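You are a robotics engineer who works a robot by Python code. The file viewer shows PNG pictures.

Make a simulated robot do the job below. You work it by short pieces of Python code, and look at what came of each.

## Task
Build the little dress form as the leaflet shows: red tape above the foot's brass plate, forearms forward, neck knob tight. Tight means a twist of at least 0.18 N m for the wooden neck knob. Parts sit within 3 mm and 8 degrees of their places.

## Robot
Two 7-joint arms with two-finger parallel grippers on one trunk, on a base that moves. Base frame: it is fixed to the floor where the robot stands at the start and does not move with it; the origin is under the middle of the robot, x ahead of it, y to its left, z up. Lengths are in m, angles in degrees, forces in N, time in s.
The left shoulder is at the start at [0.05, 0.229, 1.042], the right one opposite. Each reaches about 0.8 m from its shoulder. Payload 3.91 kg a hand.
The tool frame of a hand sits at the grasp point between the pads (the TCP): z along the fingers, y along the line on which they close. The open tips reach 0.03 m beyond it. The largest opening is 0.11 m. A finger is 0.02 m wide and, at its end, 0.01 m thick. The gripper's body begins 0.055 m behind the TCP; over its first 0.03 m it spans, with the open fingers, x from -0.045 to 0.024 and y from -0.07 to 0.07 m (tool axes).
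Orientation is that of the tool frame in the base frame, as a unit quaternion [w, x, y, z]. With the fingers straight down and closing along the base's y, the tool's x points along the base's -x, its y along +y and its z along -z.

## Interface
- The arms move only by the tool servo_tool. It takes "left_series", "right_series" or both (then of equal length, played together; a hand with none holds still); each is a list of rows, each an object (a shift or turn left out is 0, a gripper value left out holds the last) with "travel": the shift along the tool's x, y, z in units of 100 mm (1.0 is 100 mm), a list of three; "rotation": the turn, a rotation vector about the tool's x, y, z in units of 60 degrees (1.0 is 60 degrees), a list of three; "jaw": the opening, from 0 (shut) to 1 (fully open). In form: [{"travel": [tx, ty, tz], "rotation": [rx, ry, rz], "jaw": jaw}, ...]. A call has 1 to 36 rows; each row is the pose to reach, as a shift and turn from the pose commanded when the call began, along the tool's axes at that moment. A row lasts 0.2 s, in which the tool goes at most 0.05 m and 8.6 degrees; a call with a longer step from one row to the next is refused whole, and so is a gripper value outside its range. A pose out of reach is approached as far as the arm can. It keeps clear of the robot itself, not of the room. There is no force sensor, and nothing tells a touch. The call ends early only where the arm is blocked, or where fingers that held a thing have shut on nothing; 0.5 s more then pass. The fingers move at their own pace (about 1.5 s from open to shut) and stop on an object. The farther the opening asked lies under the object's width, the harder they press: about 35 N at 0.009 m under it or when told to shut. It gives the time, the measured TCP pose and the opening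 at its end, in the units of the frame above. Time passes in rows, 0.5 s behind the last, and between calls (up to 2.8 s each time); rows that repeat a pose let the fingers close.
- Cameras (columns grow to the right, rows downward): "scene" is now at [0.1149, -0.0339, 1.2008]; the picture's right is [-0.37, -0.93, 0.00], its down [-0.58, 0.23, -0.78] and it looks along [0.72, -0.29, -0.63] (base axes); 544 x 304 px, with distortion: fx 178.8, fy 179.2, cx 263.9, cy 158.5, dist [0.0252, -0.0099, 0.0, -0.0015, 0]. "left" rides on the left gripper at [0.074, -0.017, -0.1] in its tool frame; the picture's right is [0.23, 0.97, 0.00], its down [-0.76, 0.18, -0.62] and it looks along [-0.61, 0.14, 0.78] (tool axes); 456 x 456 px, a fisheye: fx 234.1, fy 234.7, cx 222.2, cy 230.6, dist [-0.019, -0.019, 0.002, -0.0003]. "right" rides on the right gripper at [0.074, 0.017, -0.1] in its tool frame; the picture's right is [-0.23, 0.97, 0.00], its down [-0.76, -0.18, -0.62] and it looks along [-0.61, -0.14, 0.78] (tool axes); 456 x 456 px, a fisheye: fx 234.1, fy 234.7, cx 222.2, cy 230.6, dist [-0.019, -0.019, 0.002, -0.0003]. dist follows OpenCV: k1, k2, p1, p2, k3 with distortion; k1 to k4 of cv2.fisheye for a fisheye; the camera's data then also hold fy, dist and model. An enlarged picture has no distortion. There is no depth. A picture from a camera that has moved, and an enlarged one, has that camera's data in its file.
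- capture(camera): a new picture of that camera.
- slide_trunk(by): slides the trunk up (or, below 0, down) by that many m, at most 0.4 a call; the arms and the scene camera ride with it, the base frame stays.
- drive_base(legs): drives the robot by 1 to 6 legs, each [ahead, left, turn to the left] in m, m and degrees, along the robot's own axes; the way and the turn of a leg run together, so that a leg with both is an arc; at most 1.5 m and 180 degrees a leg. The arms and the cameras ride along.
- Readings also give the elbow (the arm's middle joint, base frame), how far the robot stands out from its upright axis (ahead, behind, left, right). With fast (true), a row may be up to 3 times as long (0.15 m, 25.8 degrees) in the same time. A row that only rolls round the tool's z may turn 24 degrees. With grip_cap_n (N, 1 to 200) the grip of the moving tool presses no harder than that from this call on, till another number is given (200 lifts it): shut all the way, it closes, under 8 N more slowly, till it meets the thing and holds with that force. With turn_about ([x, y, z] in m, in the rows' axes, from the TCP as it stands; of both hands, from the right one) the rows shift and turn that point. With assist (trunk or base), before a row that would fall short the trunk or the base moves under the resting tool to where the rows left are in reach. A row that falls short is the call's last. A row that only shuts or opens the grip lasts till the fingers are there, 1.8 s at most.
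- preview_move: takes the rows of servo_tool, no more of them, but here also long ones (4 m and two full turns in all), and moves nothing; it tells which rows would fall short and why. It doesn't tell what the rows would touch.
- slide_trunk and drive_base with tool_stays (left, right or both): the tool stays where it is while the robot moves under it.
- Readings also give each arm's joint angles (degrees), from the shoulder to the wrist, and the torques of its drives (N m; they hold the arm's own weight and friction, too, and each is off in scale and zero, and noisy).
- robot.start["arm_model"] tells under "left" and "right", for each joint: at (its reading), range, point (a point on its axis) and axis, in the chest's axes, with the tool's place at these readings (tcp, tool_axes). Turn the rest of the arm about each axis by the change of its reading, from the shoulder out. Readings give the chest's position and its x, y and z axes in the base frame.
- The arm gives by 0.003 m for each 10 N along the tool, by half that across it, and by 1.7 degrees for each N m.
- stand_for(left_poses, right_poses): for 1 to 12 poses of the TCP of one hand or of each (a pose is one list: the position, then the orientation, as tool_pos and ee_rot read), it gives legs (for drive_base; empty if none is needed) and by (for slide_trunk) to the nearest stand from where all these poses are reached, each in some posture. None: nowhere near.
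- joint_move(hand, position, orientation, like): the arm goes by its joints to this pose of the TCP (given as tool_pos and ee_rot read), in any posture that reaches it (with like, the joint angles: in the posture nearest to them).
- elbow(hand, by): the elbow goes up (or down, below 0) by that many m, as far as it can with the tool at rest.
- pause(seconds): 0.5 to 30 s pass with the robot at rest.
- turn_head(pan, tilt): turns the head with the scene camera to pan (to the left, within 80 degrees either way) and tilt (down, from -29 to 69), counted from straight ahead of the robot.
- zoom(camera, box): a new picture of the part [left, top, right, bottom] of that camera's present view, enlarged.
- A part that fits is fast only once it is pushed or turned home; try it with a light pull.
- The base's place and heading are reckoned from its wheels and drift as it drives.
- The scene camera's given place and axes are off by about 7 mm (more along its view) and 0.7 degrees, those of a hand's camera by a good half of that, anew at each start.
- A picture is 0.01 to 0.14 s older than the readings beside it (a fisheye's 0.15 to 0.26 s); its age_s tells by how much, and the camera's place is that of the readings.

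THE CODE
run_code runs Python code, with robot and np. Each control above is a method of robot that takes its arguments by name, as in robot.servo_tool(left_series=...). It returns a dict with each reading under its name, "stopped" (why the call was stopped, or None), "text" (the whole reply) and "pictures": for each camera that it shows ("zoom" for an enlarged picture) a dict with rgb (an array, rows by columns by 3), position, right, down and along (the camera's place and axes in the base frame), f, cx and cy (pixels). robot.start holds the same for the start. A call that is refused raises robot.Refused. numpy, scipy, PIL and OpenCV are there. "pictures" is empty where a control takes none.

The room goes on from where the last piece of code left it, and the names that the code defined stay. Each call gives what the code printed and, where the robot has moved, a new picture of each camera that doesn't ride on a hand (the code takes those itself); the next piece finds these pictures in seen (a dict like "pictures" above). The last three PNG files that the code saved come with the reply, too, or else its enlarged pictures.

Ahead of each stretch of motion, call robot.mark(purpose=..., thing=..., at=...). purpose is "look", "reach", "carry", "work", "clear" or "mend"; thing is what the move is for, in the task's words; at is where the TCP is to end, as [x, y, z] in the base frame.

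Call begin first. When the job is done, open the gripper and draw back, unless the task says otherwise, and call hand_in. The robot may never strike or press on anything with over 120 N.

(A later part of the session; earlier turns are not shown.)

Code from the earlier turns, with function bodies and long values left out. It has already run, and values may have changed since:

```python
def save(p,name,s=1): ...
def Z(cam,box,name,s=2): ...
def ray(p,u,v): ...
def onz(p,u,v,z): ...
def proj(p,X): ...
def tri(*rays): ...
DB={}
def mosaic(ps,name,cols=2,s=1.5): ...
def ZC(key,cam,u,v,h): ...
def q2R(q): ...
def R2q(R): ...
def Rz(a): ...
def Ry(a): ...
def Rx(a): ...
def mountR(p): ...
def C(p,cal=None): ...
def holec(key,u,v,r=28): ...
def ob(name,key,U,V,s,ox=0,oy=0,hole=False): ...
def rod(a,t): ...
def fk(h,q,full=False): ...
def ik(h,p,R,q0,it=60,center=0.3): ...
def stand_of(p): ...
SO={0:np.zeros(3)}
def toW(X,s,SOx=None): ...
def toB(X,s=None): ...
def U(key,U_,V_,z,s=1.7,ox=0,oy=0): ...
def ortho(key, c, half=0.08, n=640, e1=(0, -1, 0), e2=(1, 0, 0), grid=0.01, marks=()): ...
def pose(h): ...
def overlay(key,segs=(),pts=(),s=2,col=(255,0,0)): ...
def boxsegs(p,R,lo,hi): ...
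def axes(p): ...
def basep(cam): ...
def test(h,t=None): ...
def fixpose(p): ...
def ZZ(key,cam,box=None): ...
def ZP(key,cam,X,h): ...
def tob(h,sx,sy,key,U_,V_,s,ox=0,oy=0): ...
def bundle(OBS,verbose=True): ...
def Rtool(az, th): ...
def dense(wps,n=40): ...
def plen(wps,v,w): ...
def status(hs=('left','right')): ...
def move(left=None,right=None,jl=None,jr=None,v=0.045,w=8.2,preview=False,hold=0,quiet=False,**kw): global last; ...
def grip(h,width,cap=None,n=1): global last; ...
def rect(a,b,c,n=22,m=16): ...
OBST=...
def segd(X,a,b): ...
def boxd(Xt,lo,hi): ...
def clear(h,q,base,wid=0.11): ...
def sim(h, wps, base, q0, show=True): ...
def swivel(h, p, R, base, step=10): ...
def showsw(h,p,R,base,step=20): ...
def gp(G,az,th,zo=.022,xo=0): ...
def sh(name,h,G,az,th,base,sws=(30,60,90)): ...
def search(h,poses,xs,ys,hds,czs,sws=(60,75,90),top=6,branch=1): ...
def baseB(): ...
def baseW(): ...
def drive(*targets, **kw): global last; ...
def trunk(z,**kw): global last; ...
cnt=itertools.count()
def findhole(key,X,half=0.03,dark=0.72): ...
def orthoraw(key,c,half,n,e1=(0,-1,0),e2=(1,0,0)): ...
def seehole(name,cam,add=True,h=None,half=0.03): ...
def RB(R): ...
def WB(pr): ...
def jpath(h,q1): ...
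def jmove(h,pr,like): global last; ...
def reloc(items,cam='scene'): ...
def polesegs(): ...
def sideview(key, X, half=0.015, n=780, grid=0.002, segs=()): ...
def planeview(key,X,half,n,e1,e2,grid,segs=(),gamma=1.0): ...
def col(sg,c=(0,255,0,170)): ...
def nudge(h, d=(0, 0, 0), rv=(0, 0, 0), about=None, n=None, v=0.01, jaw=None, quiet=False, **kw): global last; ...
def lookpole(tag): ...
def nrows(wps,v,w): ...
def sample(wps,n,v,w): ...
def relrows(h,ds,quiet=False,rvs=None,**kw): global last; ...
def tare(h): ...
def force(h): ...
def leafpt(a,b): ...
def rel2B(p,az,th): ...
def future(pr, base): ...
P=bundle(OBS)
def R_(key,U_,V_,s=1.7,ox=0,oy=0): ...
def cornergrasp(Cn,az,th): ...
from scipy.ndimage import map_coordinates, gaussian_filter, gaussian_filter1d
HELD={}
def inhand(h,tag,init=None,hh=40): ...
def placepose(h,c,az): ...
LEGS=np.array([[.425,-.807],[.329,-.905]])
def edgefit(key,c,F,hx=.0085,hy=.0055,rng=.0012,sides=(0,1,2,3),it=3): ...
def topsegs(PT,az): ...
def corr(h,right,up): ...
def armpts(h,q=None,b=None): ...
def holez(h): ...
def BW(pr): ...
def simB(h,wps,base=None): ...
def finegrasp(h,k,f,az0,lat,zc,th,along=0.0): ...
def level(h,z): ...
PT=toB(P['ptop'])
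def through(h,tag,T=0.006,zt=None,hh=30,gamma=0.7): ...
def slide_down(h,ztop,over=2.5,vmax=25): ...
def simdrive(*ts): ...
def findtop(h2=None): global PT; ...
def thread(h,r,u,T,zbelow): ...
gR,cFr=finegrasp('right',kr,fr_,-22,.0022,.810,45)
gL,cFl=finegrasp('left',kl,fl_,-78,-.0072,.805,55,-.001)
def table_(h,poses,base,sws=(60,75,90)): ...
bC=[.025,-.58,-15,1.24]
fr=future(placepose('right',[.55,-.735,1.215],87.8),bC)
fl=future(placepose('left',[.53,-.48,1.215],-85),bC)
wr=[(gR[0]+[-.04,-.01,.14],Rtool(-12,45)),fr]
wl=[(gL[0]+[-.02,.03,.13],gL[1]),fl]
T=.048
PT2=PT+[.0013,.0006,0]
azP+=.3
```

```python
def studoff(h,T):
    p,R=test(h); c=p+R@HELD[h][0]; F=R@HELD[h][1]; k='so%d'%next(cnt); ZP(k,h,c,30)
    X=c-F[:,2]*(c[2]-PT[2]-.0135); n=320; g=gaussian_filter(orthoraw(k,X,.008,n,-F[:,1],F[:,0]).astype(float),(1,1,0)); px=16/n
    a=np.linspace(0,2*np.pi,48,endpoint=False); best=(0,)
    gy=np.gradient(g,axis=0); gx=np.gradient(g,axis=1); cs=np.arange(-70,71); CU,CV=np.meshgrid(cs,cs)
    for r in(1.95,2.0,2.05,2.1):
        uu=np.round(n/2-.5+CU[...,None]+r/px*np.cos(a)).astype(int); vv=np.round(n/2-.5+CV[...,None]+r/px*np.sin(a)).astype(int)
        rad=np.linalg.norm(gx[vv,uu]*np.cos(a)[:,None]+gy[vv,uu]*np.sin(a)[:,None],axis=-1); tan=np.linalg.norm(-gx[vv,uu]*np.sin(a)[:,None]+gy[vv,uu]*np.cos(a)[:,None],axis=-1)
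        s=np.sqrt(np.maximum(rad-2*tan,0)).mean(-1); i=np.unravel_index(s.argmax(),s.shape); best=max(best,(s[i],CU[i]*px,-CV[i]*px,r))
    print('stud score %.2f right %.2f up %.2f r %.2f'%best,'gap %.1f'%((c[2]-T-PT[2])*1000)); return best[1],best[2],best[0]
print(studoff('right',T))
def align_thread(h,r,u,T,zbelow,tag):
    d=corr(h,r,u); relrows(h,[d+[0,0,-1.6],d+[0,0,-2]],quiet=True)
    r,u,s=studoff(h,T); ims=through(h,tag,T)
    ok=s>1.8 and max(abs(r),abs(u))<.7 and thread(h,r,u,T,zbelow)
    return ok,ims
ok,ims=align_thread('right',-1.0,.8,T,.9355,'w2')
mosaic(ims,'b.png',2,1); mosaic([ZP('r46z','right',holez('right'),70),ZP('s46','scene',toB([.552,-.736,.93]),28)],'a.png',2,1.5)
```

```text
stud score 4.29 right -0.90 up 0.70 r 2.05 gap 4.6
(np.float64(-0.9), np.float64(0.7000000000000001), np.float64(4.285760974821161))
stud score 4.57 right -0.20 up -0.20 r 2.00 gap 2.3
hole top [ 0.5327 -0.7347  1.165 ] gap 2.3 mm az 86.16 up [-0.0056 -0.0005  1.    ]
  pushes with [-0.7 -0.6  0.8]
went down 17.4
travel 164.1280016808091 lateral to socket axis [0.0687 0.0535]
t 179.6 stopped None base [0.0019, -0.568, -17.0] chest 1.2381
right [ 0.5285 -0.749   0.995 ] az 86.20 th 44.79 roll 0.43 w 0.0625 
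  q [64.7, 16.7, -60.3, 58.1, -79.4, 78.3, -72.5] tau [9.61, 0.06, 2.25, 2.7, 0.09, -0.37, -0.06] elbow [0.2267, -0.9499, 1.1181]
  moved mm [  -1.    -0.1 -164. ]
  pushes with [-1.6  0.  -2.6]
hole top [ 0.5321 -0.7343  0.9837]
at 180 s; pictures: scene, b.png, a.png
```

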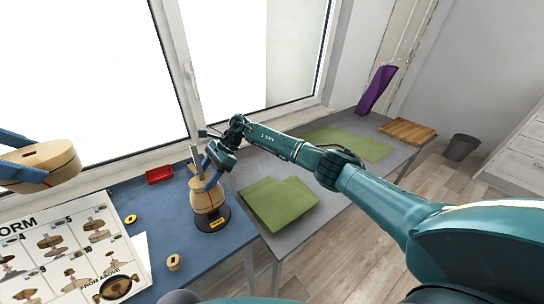

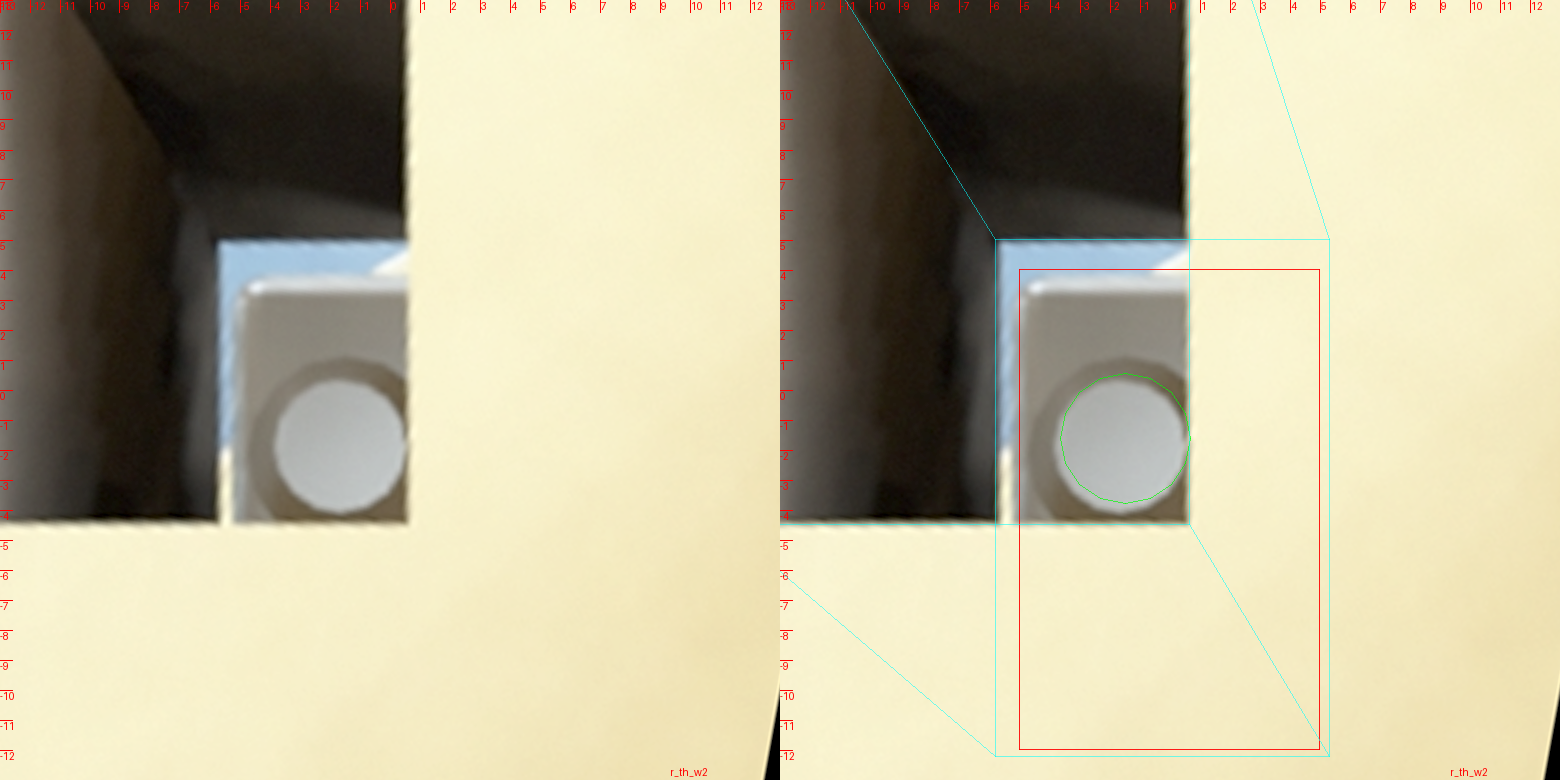

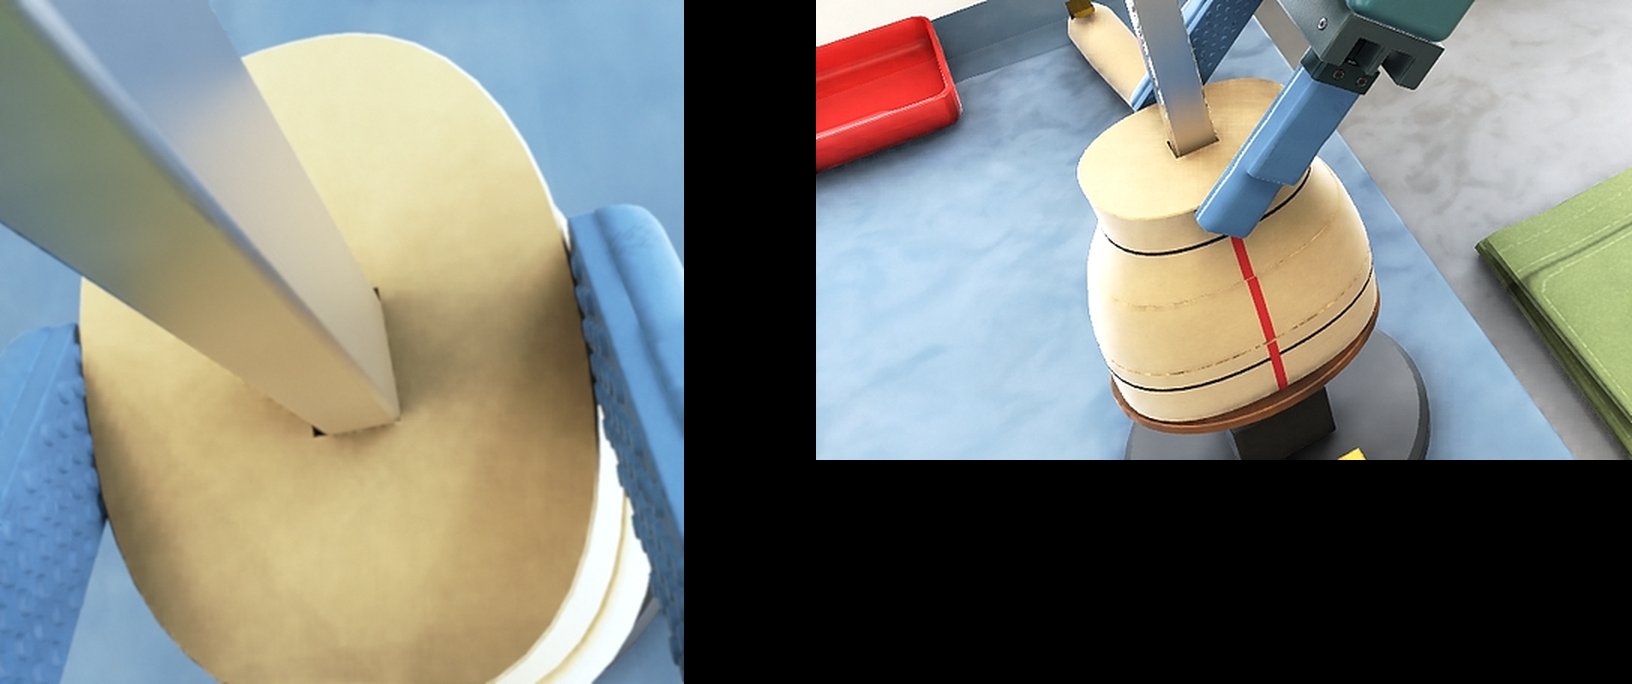

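```python
robot.mark(purpose='clear',thing='waist slice',at=[.42,-.93,1.2])
grip('right',0.09)
p,R=test('right'); move(right=[(p+[0,-.03,.04],R),(p+[-.01,-.1,.1],R)],v=0.04,quiet=True)
T=.050; azL=azP-180; PT2=PT+[-.0003,.001,0]
robot.mark(purpose='carry',thing='bust slice',at=placepose('left',PT2*[1,1,0]+[0,0,1.034],azL)[0].tolist())
move(right=[(np.array([.42,-.93,1.2]),Rtool(55,50))],left=[placepose('left',PT2+[0,.03,T+.045],azL),placepose('left',PT2+[0,0,T+.034],azL),placepose('left',PT2+[0,0,T+.018],azL)],jr=.107,v=0.035)
r,u,s=studoff('left',T); mosaic(through('left','b1',T),'a.png',2,1)
```

```text
t 180.4 stopped None base [0.002, -0.568, -17.0] chest 1.238
right [ 0.5296 -0.749   0.9939] az 86.23 th 44.84 roll 0.47 w 0.09 
  q [64.5, 16.8, -60.4, 58.1, -79.5, 78.2, -72.7] tau [10.81, 0.01, 3.47, 3.37, 0.53, -0.38, -0.05] elbow [0.2265, -0.9525, 1.119]
t 184.6 stopped None base [0.002, -0.568, -17.0] chest 1.238
left [ 0.5269 -0.7243  1.1886] az -93.69 th 54.70 roll -0.06 w 0.0831 
  q [77.9, 16.1, -49.4, 78.5, -97.9, 90.0, -20.9] tau [10.95, 0.77, 6.67, 1.04, -0.1, -0.81, 0.05] elbow [0.4249, -0.3856, 1.1894]
right [ 0.4208 -0.9294  1.2015] az 55.12 th 50.05 roll -0.15 w 0.1067 
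  q [75.6, 54.2, -49.3, 93.9, -74.5, 86.0, -32.0] tau [8.23, 1.0, 4.24, 0.64, 0.27, -0.69, -0.09] elbow [0.0947, -1.0901, 1.2019]
stud score 3.16 right -0.55 up -1.05 r 2.00 gap 17.7
hole top [ 0.5336 -0.7337  1.1824] gap 17.7 mm az -93.57 up [0.0012 0.0007 1.    ]
at 185 s; pictures: scene, a.png
```

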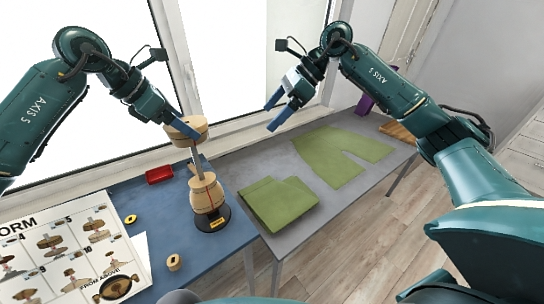

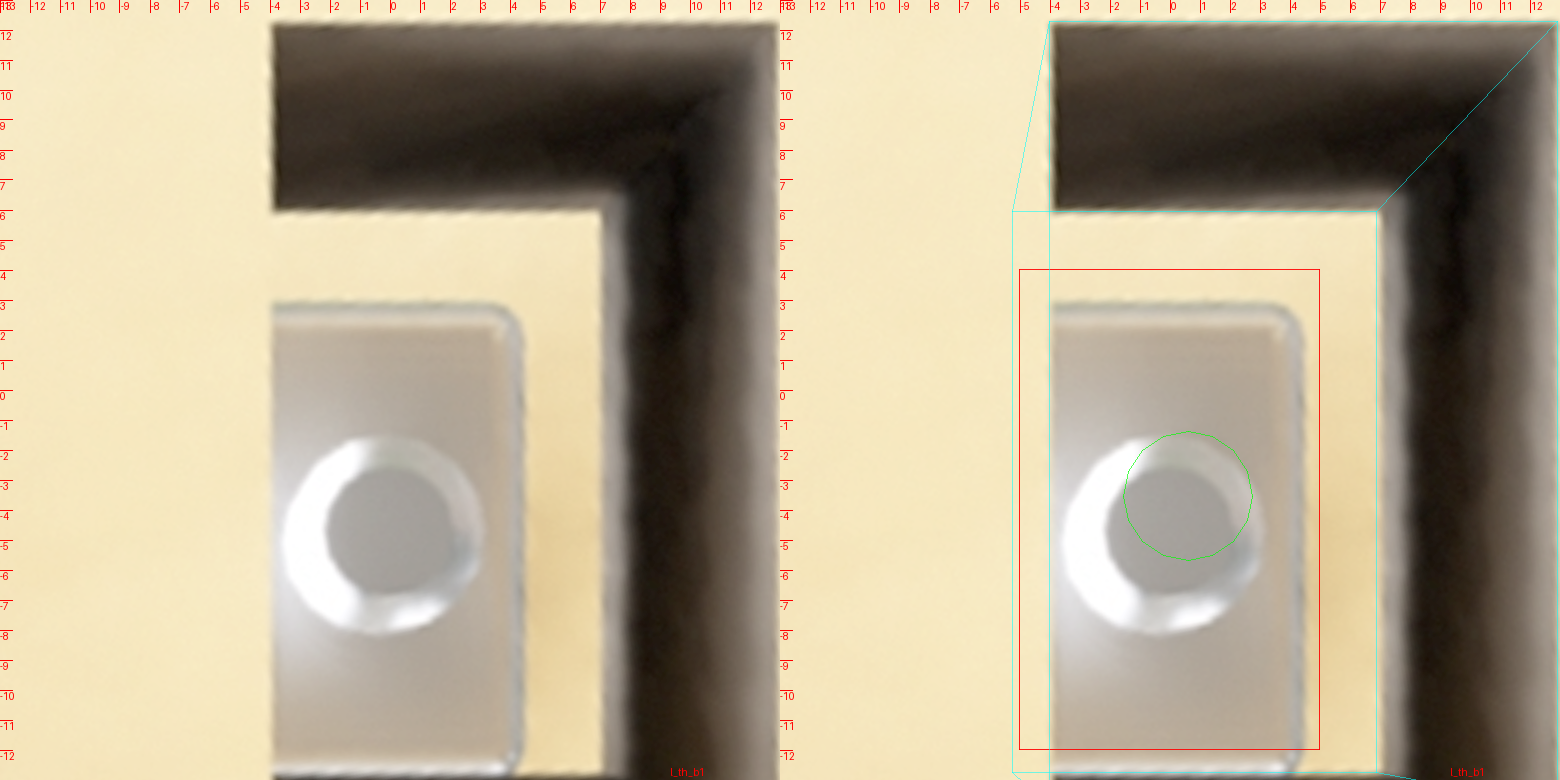

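```python
def align_thread(h,r,u,T,zbelow,tag):
    d=corr(h,r,u); L=(holez(h)[2]-T-PT[2])*1000-2.5
    relrows(h,[d+[0,0,-L*t] for t in((.3,.7,.97,1) if L>5 else (.8,1))],quiet=True); tare(h)
    r,u,s=studoff(h,T); ims=through(h,tag,T)
    ok=s>1.8 and max(abs(r),abs(u))<.75 and thread(h,r,u,T,zbelow)
    return ok,ims
ok,ims=align_thread('left',r,u,T,.9836,'b2')
mosaic(ims,'b.png',2,1); mosaic([ZP('r47','right',toB([.552,-.736,1.0]),70),ZP('s47','scene',toB([.552,-.736,.99]),32)],'a.png',2,1.5)
```

```text
stud score 3.76 right 0.45 up 0.55 r 2.00 gap 3.2
hole top [ 0.5351 -0.7323  1.1679] gap 3.2 mm az -93.56 up [0.     0.0016 1.    ]
  pushes with [-0.3  1.5  0.9]
went down 16.2
travel 118.10995626658061 lateral to socket axis [-0.4307 -0.8385]
t 188.8 stopped None base [0.0019, -0.568, -17.0] chest 1.2388
left [ 0.5273 -0.7255  1.04  ] az -93.76 th 54.63 roll -0.12 w 0.0831 
  q [62.0, 19.1, -54.4, 81.3, -105.4, 77.0, -27.4] tau [8.54, 0.12, 5.07, 1.41, -0.38, -0.44, 0.04] elbow [0.4008, -0.3611, 1.11]
  moved mm [   0.4   -1.5 -118. ]
  pushes with [-1.4  0.9 -2.4]
hole top [ 0.534  -0.7348  1.0338]
at 189 s; pictures: scene, b.png, a.png
```

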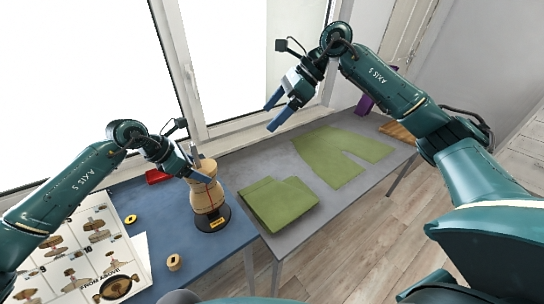

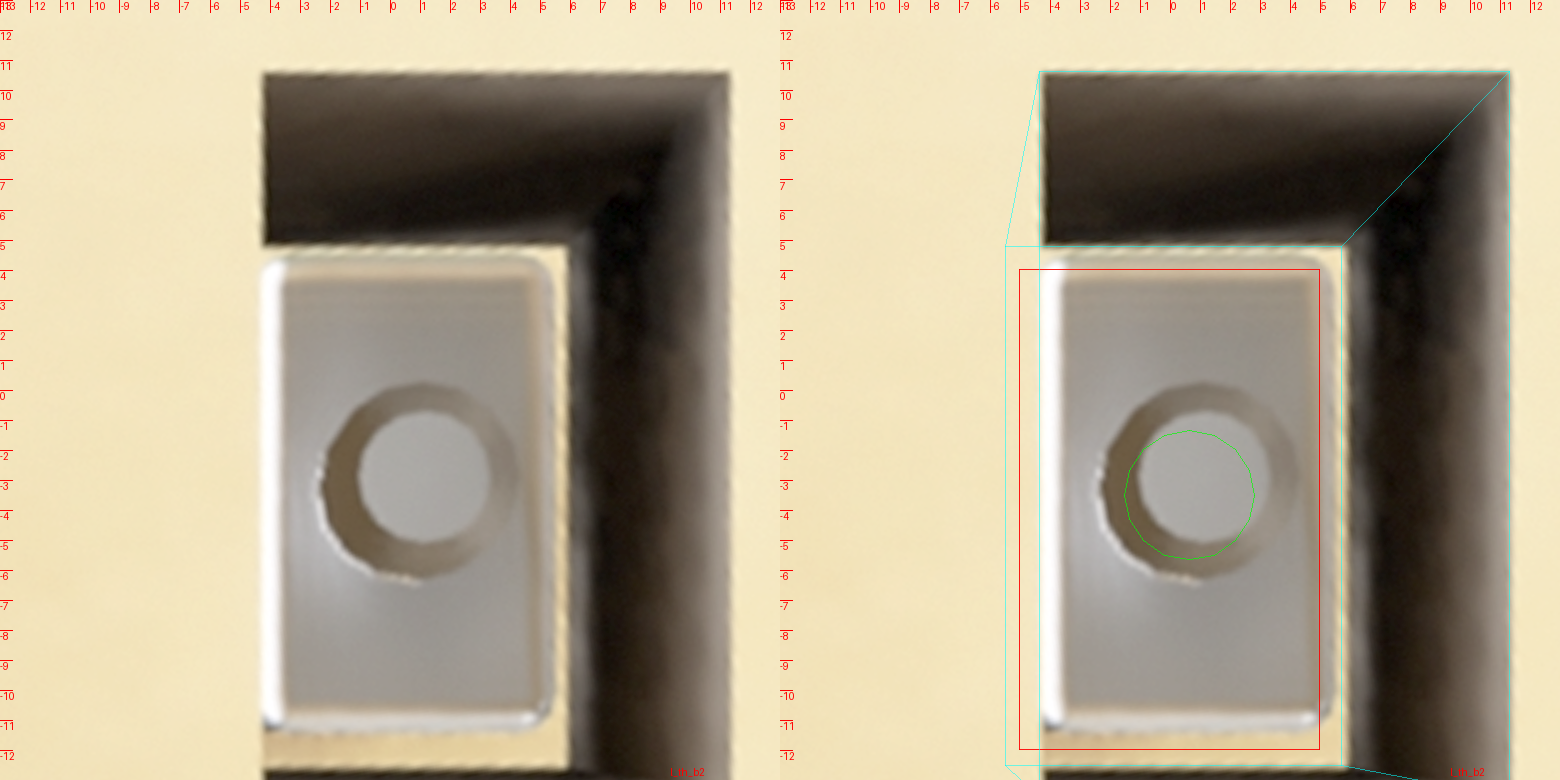

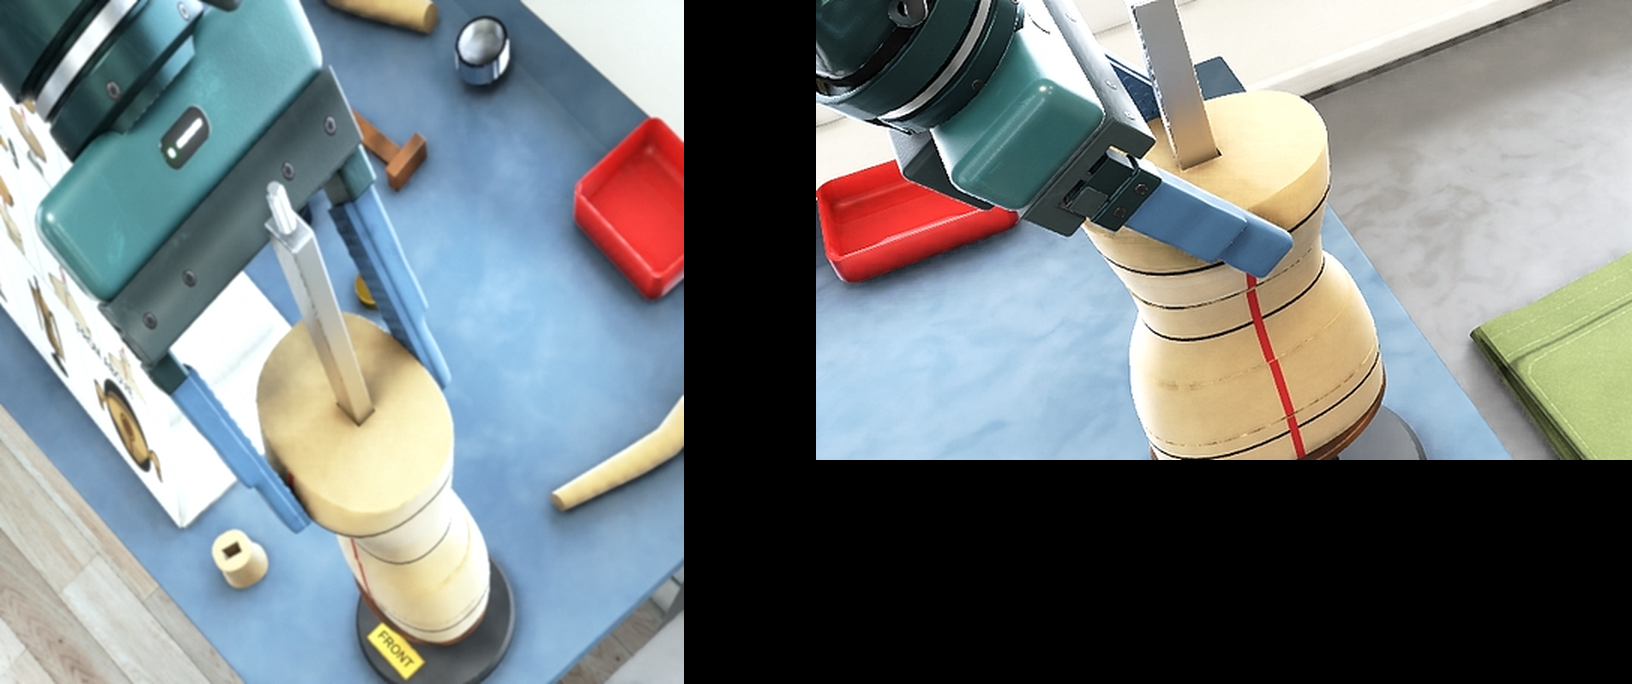

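```python
robot.mark(purpose='clear',thing='bust slice',at=[.53,-.66,1.2])
grip('left',0.107)
a=np.linspace(0,2*np.pi,14,endpoint=False)
OBST['form']=np.array([[.552+rx*np.cos(t),-.736+ry*np.sin(t),z] for z,rx,ry in((.79,.075,.075),(.865,.044,.058),(.9,.044,.058),(.935,.035,.05),(.98,.034,.043),(1.015,.048,.052),(1.04,.04,.053),(1.06,.03,.064)) for t in a])
gs=cornergrasp(P['shoulder']*[1,1,0]+[0,0,.785],79.5,62)
search('left',[gs,(gs[0]+[0,0,.15],gs[1])],[.1,.16],[-.25,-.15,-.05],[0,15,30],[1.12,1.18,1.24],sws=(60,),top=5)
search('left',[gs,(gs[0]+[0,0,.15],gs[1])],[.1,.16],[-.25,-.15,-.05],[0,15,30],[1.12,1.18,1.24],sws=(90,),top=5)
```

```text
t 189.5 stopped None base [0.002, -0.568, -17.0] chest 1.2387
left [ 0.5271 -0.7253  1.0368] az -93.68 th 54.67 roll -0.07 w 0.1073 
  q [61.7, 19.2, -54.5, 81.3, -105.5, 76.8, -27.5] tau [9.18, 1.01, 6.45, 2.74, -0.13, -0.7, 0.06] elbow [0.399, -0.3583, 1.1065]
14
     (0.1, -0.25, 0, 1.12)
     (60, [63.0, 34.0, -50.0, 40.0, -150.0, 82.0, 81.0], 0.064, ('body', 'table'))
     (60, [76.0, 39.0, -53.0, 49.0, -145.0, 99.0, 77.0], 0.164, ('body', 'leaf2'))
14
     (0.16, -0.25, 15, 1.12)
     (60, [66.0, 20.0, -57.0, 40.0, -150.0, 82.0, 81.0], 0.064, ('body', 'table'))
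     (60, [78.0, 24.0, -57.0, 49.0, -145.0, 99.0, 78.0], 0.164, ('body', 'leaf2'))
11
     (0.16, -0.15, 15, 1.18)
     (60, [60.0, 12.0, -62.0, 43.0, -153.0, 83.0, 94.0], 0.064, ('body', 'table'))
     (60, [71.0, 19.0, -59.0, 59.0, -147.0, 103.0, 92.0], 0.164, ('body', 'leaf2'))
11
     (0.1, -0.15, 0, 1.18)
     (60, [57.0, 26.0, -53.0, 43.0, -153.0, 83.0, 94.0], 0.064, ('body', 'table'))
     (60, [68.0, 33.0, -53.0, 59.0, -147.0, 102.0, 91.0], 0.164, ('body', 'leaf2'))
11
     (0.16, -0.25, 15, 1.18)
     (60, [64.0, 14.0, -58.0, 26.0, -151.0, 71.0, 80.0], 0.064, ('body', 'table'))
     (60, [73.0, 24.0, -57.0, 48.0, -147.0, 93.0, 80.0], 0.164, ('body', 'leaf2'))
31
     (0.16, -0.25, 0, 1.24)
     (90, [57.0, 41.0, -78.0, 47.0, -132.0, 67.0, 98.0], 0.064, ('body', 'table'))
     (90, [73.0, 54.0, -83.0, 69.0, -125.0, 84.0, 98.0], 0.164, ('body', 'leaf2'))
26
     (0.16, -0.25, 0, 1.18)
     (90, [62.0, 48.0, -79.0, 59.0, -130.0, 74.0, 99.0], 0.064, ('body', 'table'))
     (90, [83.0, 56.0, -87.0, 72.0, -121.0, 89.0, 97.0], 0.165, ('body', 'leaf2'))
25
     (0.16, -0.25, 15, 1.12)
     (90, [76.0, 23.0, -89.0, 40.0, -123.0, 75.0, 89.0], 0.064, ('body', 'table'))
     (90, [91.0, 27.0, -90.0, 49.0, -117.0, 89.0, 86.0], 0.164, ('body', 'leaf2'))
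25
     (0.1, -0.25, 0, 1.12)
     (90, [74.0, 38.0, -85.0, 40.0, -123.0, 75.0, 88.0], 0.064, ('body', 'table'))
     (90, [92.0, 43.0, -91.0, 49.0, -117.0, 89.0, 86.0], 0.164, ('body', 'leaf2'))
24
     (0.16, -0.15, 0, 1.24)
     (90, [59.0, 37.0, -84.0, 59.0, -133.0, 75.0, 112.0], 0.064, ('body', 'table'))
     (90, [76.0, 48.0, -87.0, 78.0, -124.0, 91.0, 112.0], 0.164, ('body', 'leaf2'))
at 190 s; pictures: scene
```

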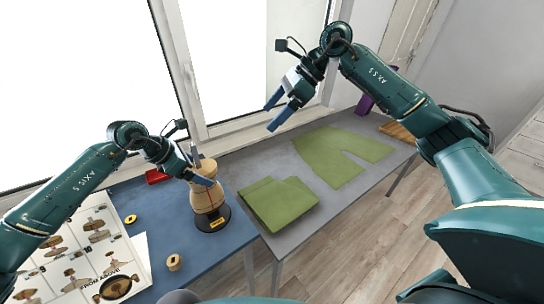

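```python
bS=[.155,-.22,0,1.24]
fl=future((np.array([.67,.19,1.15]),Rtool(25,65)),bS)
p,R=test('left'); wl=[(p+[0,.025,.04],R),(p+[0,.07,.11],R),fl]
q,e,m,c=simB('left',wl); sim('left',[(gs[0]+[0,0,.1],gs[1]),gs],bS,q); r=move(left=wl,preview=True)
if 'every' in r['text'] and move(left=wl,v=0.042):
    ZP('s48','scene',toB([.552,-.736,.97]),36)
    robot.mark(purpose='reach',thing='shoulder piece',at=gs[0].tolist())
    if simdrive((.05,-.42,-8),bS)>0.04:
        drive((.05,-.42,-8),bS[:3]); status(); reloc(['shoulder','neck'])
        k,f=seehole('shoulder','left',h=45)
        Tg,Rg=cornergrasp(f[0]*[1,1,0]+Rz(f[1])@[0,-.002,0]+[0,0,.7845],f[1],62)
        move(left=[(Tg+[0,0,.14],Rg),(Tg,Rg)],preview=True)
        mosaic([ZZ('l48','left'),DB['s48']],'a.png',2,1.5)
```

```text
left err 0.0000 margin 26 clear 0.027 ('body', 'form', 0) end 0.139 ('body', 'leaf') q [  94.   68.  -80.   99. -107.   89.   54.] elbow [ 0.3267 -0.1424  1.2513]
left err 0.0000 margin 28 clear 0.064 ('body', 'table', 11) end 0.064 ('body', 'table') q [  66.   40.  -98.   50. -121.   64.  105.] elbow [0.4321 0.1923 1.1336]
18 rows: every row is in reach
t 193.3 stopped None base [0.002, -0.568, -17.0] chest 1.2388
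left [ 0.6137 -0.327   1.1503] az 8.14 th 64.80 roll -0.04 w 0.1073 
  q [64.9, 61.3, -40.9, 99.1, -119.6, 102.2, 48.3] tau [6.64, 5.59, 6.51, -0.04, -0.62, -0.43, 0.08] elbow [0.3417, -0.1566, 1.1851]
left (np.float64(0.14046377227747134), 'body', 'leaf')
right (np.float64(0.08482325194794381), 'body', 'pole')
[[-0.001  0.17   7.3  ]
 [ 0.091  0.207  8.   ]] None -> [ 0.1518 -0.225   0.4     1.2388]
t 197.6 stopped None base [0.1457, -0.2118, -1.3] chest 1.2388
left [0.6717 0.1868 1.1498] az 23.63 th 64.79 roll -0.08 w 0.1073 
  q [64.8, 61.3, -41.0, 99.1, -119.7, 102.1, 48.2] tau [7.26, 4.96, 6.48, -0.15, -0.61, -0.24, 0.06] elbow [0.3653, 0.2796, 1.1831]
right [ 0.6494 -0.4458  1.2007] az 70.75 th 50.09 roll -0.05 w 0.1067 
  q [75.6, 54.1, -49.3, 93.9, -74.5, 86.0, -32.0] tau [7.96, 1.65, 4.39, 0.77, 0.32, -0.81, -0.11] elbow [0.3784, -0.6895, 1.2049]
s_shoulder_62 [0.711  0.2512 0.8274] d [-0.0084 -0.0004] az 78.4 [10.9 16.9]
s_neck_63 [ 0.4534 -0.5686  0.8053] d [ 0.001 -0.003] az 159.6 [10.7 16.9]
stand [ 0.0021 -0.0087  0.0183] [ 0.1548 -0.2183 -0.2501  1.2388]
l_shoulder_64 [0.71   0.2486 0.8274] d [-0.001  -0.0028] az 78.3 [11.  16.9]
12 rows: every row is in reach
at 198 s; pictures: scene, a.png
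```

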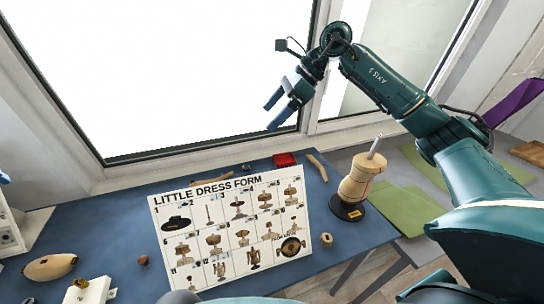

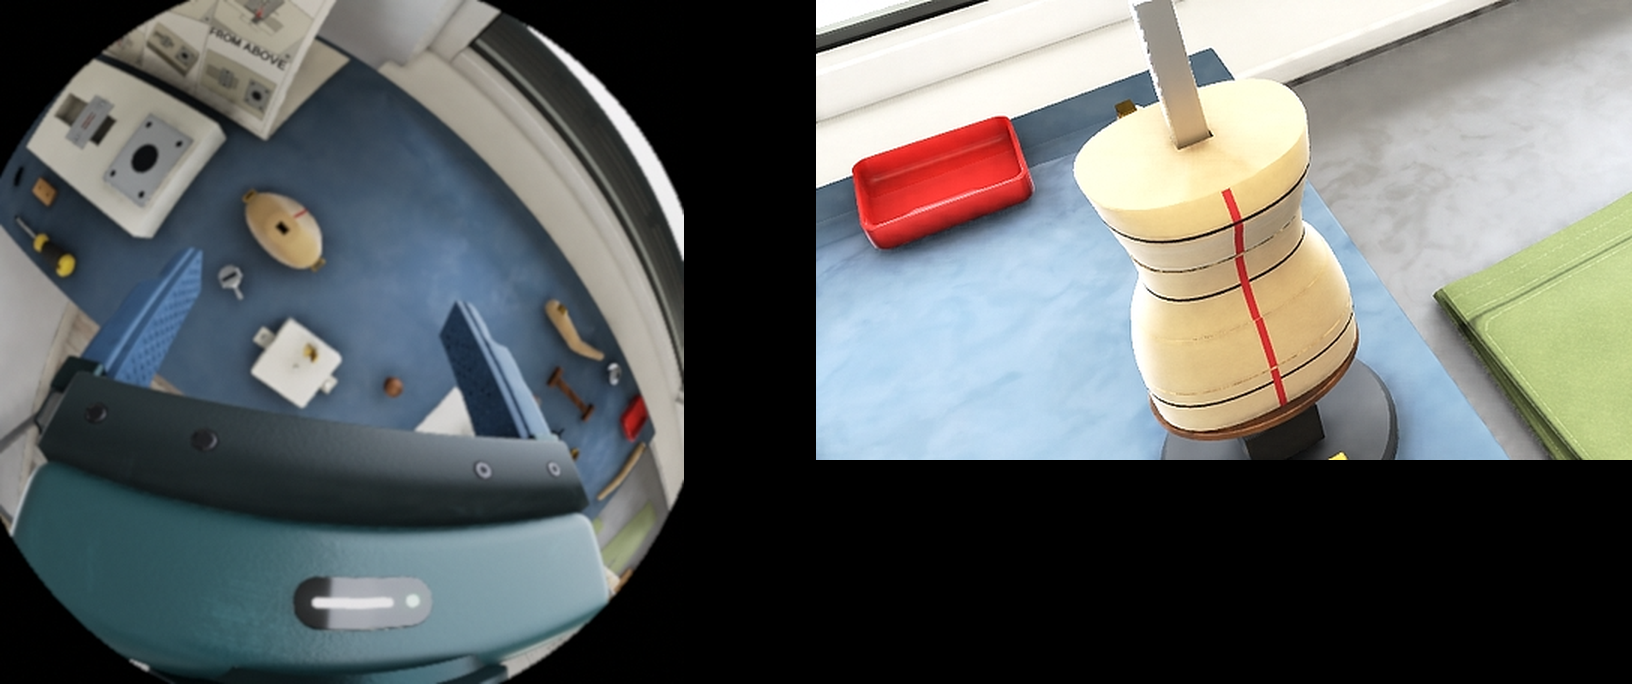

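```python
KSH2=k
move(left=[(Tg+[0,0,.16],Rg),(Tg+[0,0,.06],Rg)],jl=.102,v=0.04)
k,f=seehole('shoulder','left',h=45,add=False); X=f[0]; Fs=Rz(78.3)
ZP('l49a','left',X+Fs@[.058,0,-.02],30); ZP('l49b','left',X+Fs@[-.058,0,-.02],30)
mosaic([ZZ('l49','left'),DB[k],DB['l49a'],DB['l49b']],'a.png',2,1.5)
```

```text
t 200.2 stopped None base [0.1458, -0.2114, -1.3] chest 1.2408
left [0.7118 0.2426 0.875 ] az 78.13 th 61.80 roll -0.13 w 0.101 
  q [50.7, 42.0, -55.5, 61.1, -145.8, 83.5, 95.6] tau [8.63, 6.7, 5.45, 1.55, -0.67, 0.06, 0.0] elbow [0.4016, 0.2082, 1.0954]
l_shoulder_65 [0.7114 0.2502 0.8274] d [ 0.0004 -0.0011] az 78.7 [11. 17.]
at 200 s; pictures: scene, a.png
```

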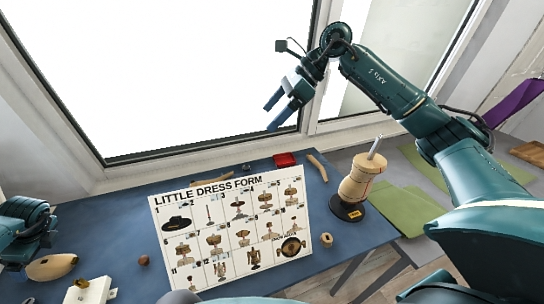

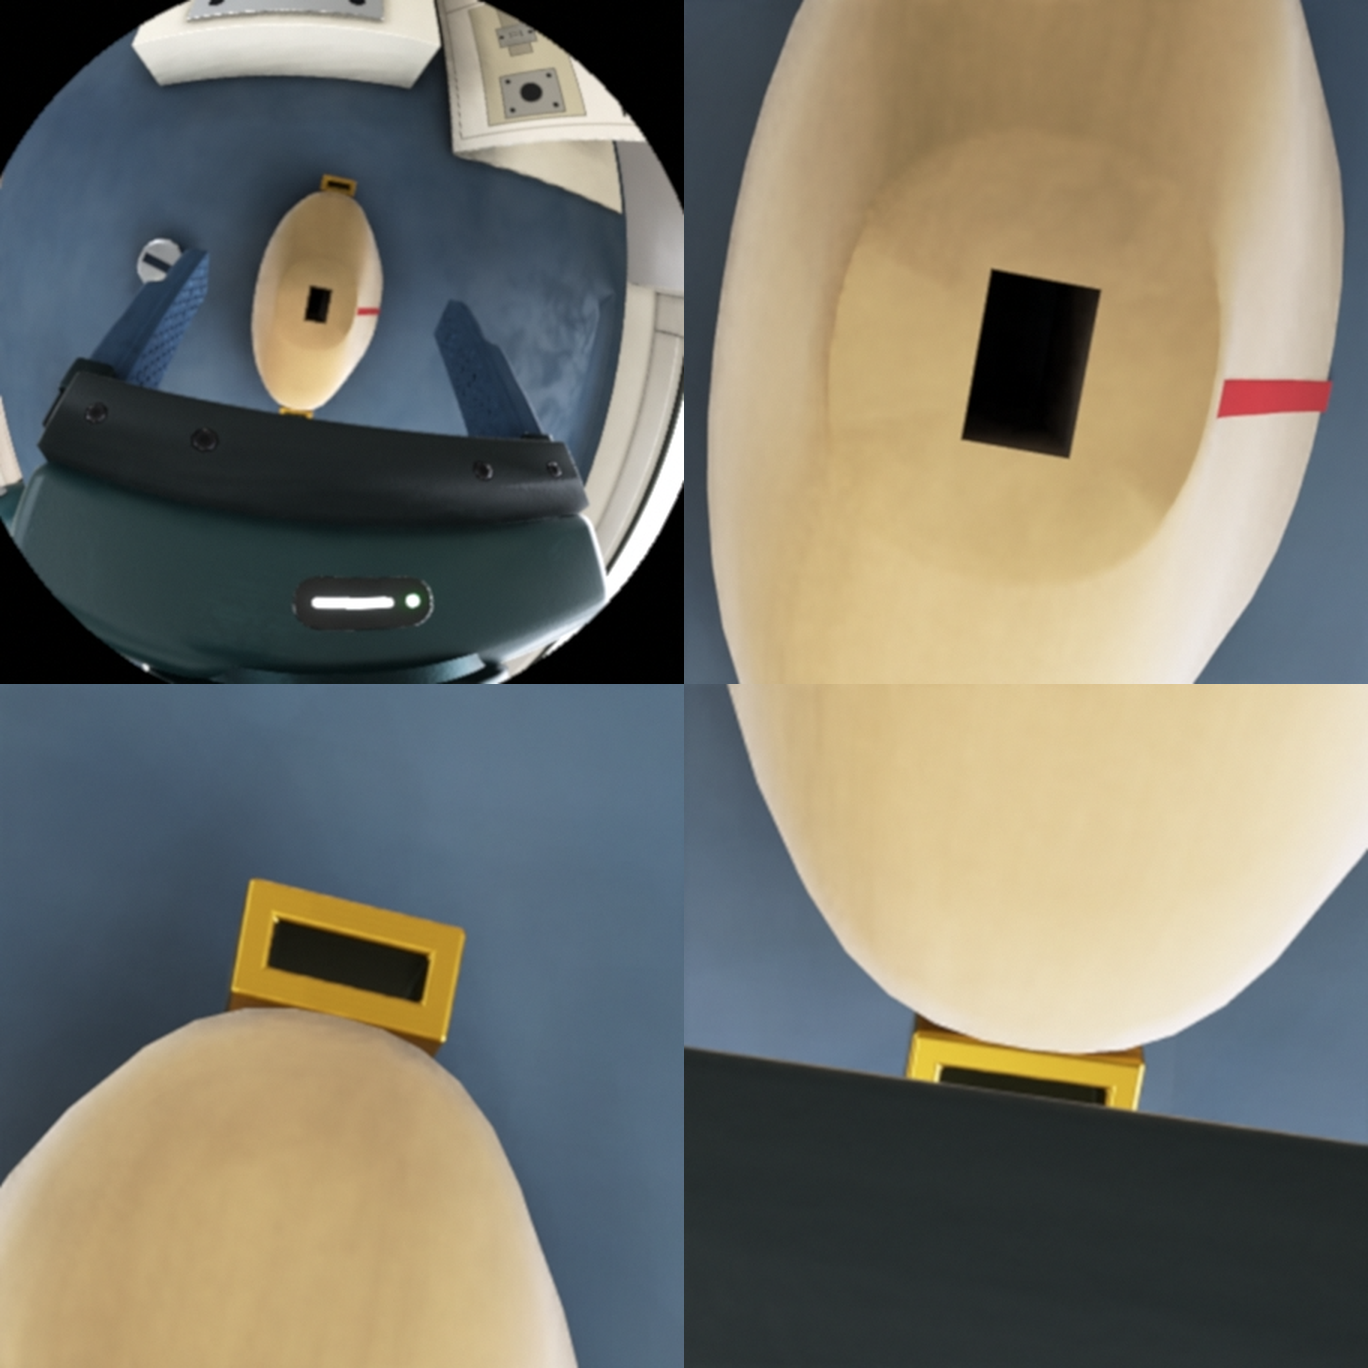

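```python
(Tg,Rg),cF=finegrasp('left',k,f,78,-.002,.7845,62); CFS=cF
move(left=[(Tg,Rg)],jl=.098,v=0.02)
k0=inhand('left','s0',cF); ZZ('l50','left')
grip('left',0.0,cap=18)
k1=inhand('left','s1',level('left',.828)); ZZ('l51','left')
robot.mark(purpose='carry',thing='shoulder piece',at=[.552,-.73,1.07])
relrows('left',[[0,0,z] for z in(3,8,13,15)])
k2=inhand('left','s2'); ZZ('l52','left')
mosaic([DB['l50'],DB['l51'],DB['l52'],DB[k0],DB[k1],DB[k2]],'a.png',3,1.15)
mosaic(through('left','s0',.048,zt=holez('left')[2]-.048,gamma=.5),'b.png',2,1)
```

```text
hole [0.7114 0.2502 0.8274] 78.64544817696438 [16.7885 10.81  ] 0.011291967227183088
t 201.8 stopped None base [0.1458, -0.2114, -1.3] chest 1.2407
left [0.7116 0.2458 0.8165] az 78.74 th 62.36 roll 0.14 w 0.098 
  q [48.8, 36.6, -56.6, 49.2, -147.1, 74.1, 95.2] tau [8.25, 6.19, 4.6, 0.84, -0.63, 0.07, 0.04] elbow [0.4114, 0.1841, 1.0799]
l_in_s0 tool mm [ 8.95 -2.62 -7.67] shift [0.13 1.59 0.  ] turn 0.09 size [17.03 10.98] res 0.003 up [0. 0. 1.]
t 203.4 stopped None base [0.1458, -0.2114, -1.3] chest 1.2407
left [0.7116 0.2457 0.8163] az 78.67 th 62.36 roll 0.09 w 0.0732 
  q [48.8, 36.5, -56.6, 49.1, -147.1, 74.1, 95.1] tau [8.86, 6.12, 4.63, 0.79, -0.7, 0.17, 0.04] elbow [0.4111, 0.1843, 1.0761]
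l_in_s1 tool mm [ 9.5  -2.79 -8.26] shift [0.22 0.17 0.  ] turn 0.01 size [16.99 10.96] res 0.002 up [0. 0. 1.]
t 204.6 stopped None base [0.1458, -0.2114, -1.3] chest 1.2407
left [0.7123 0.2462 0.8314] az 78.68 th 62.44 roll 0.15 w 0.0732 
  q [49.2, 38.3, -56.3, 52.6, -146.6, 76.6, 95.4] tau [8.67, 7.35, 4.88, 1.62, -0.74, 0.1, 0.13] elbow [0.407, 0.1925, 1.0812]
  moved mm [ 0.6  0.5 15.1]
l_in_s2 tool mm [ 9.49 -2.81 -8.26] shift [-0.01  0.02  0.  ] turn 0.01 size [17.   10.97] res 0.004 up [-0.0007  0.0015  1.    ]
hole top [0.7104 0.2512 0.8431] gap 0.0 mm az 78.69 up [-0.0007  0.0015  1.    ]
at 205 s; pictures: scene, a.png, b.png
```

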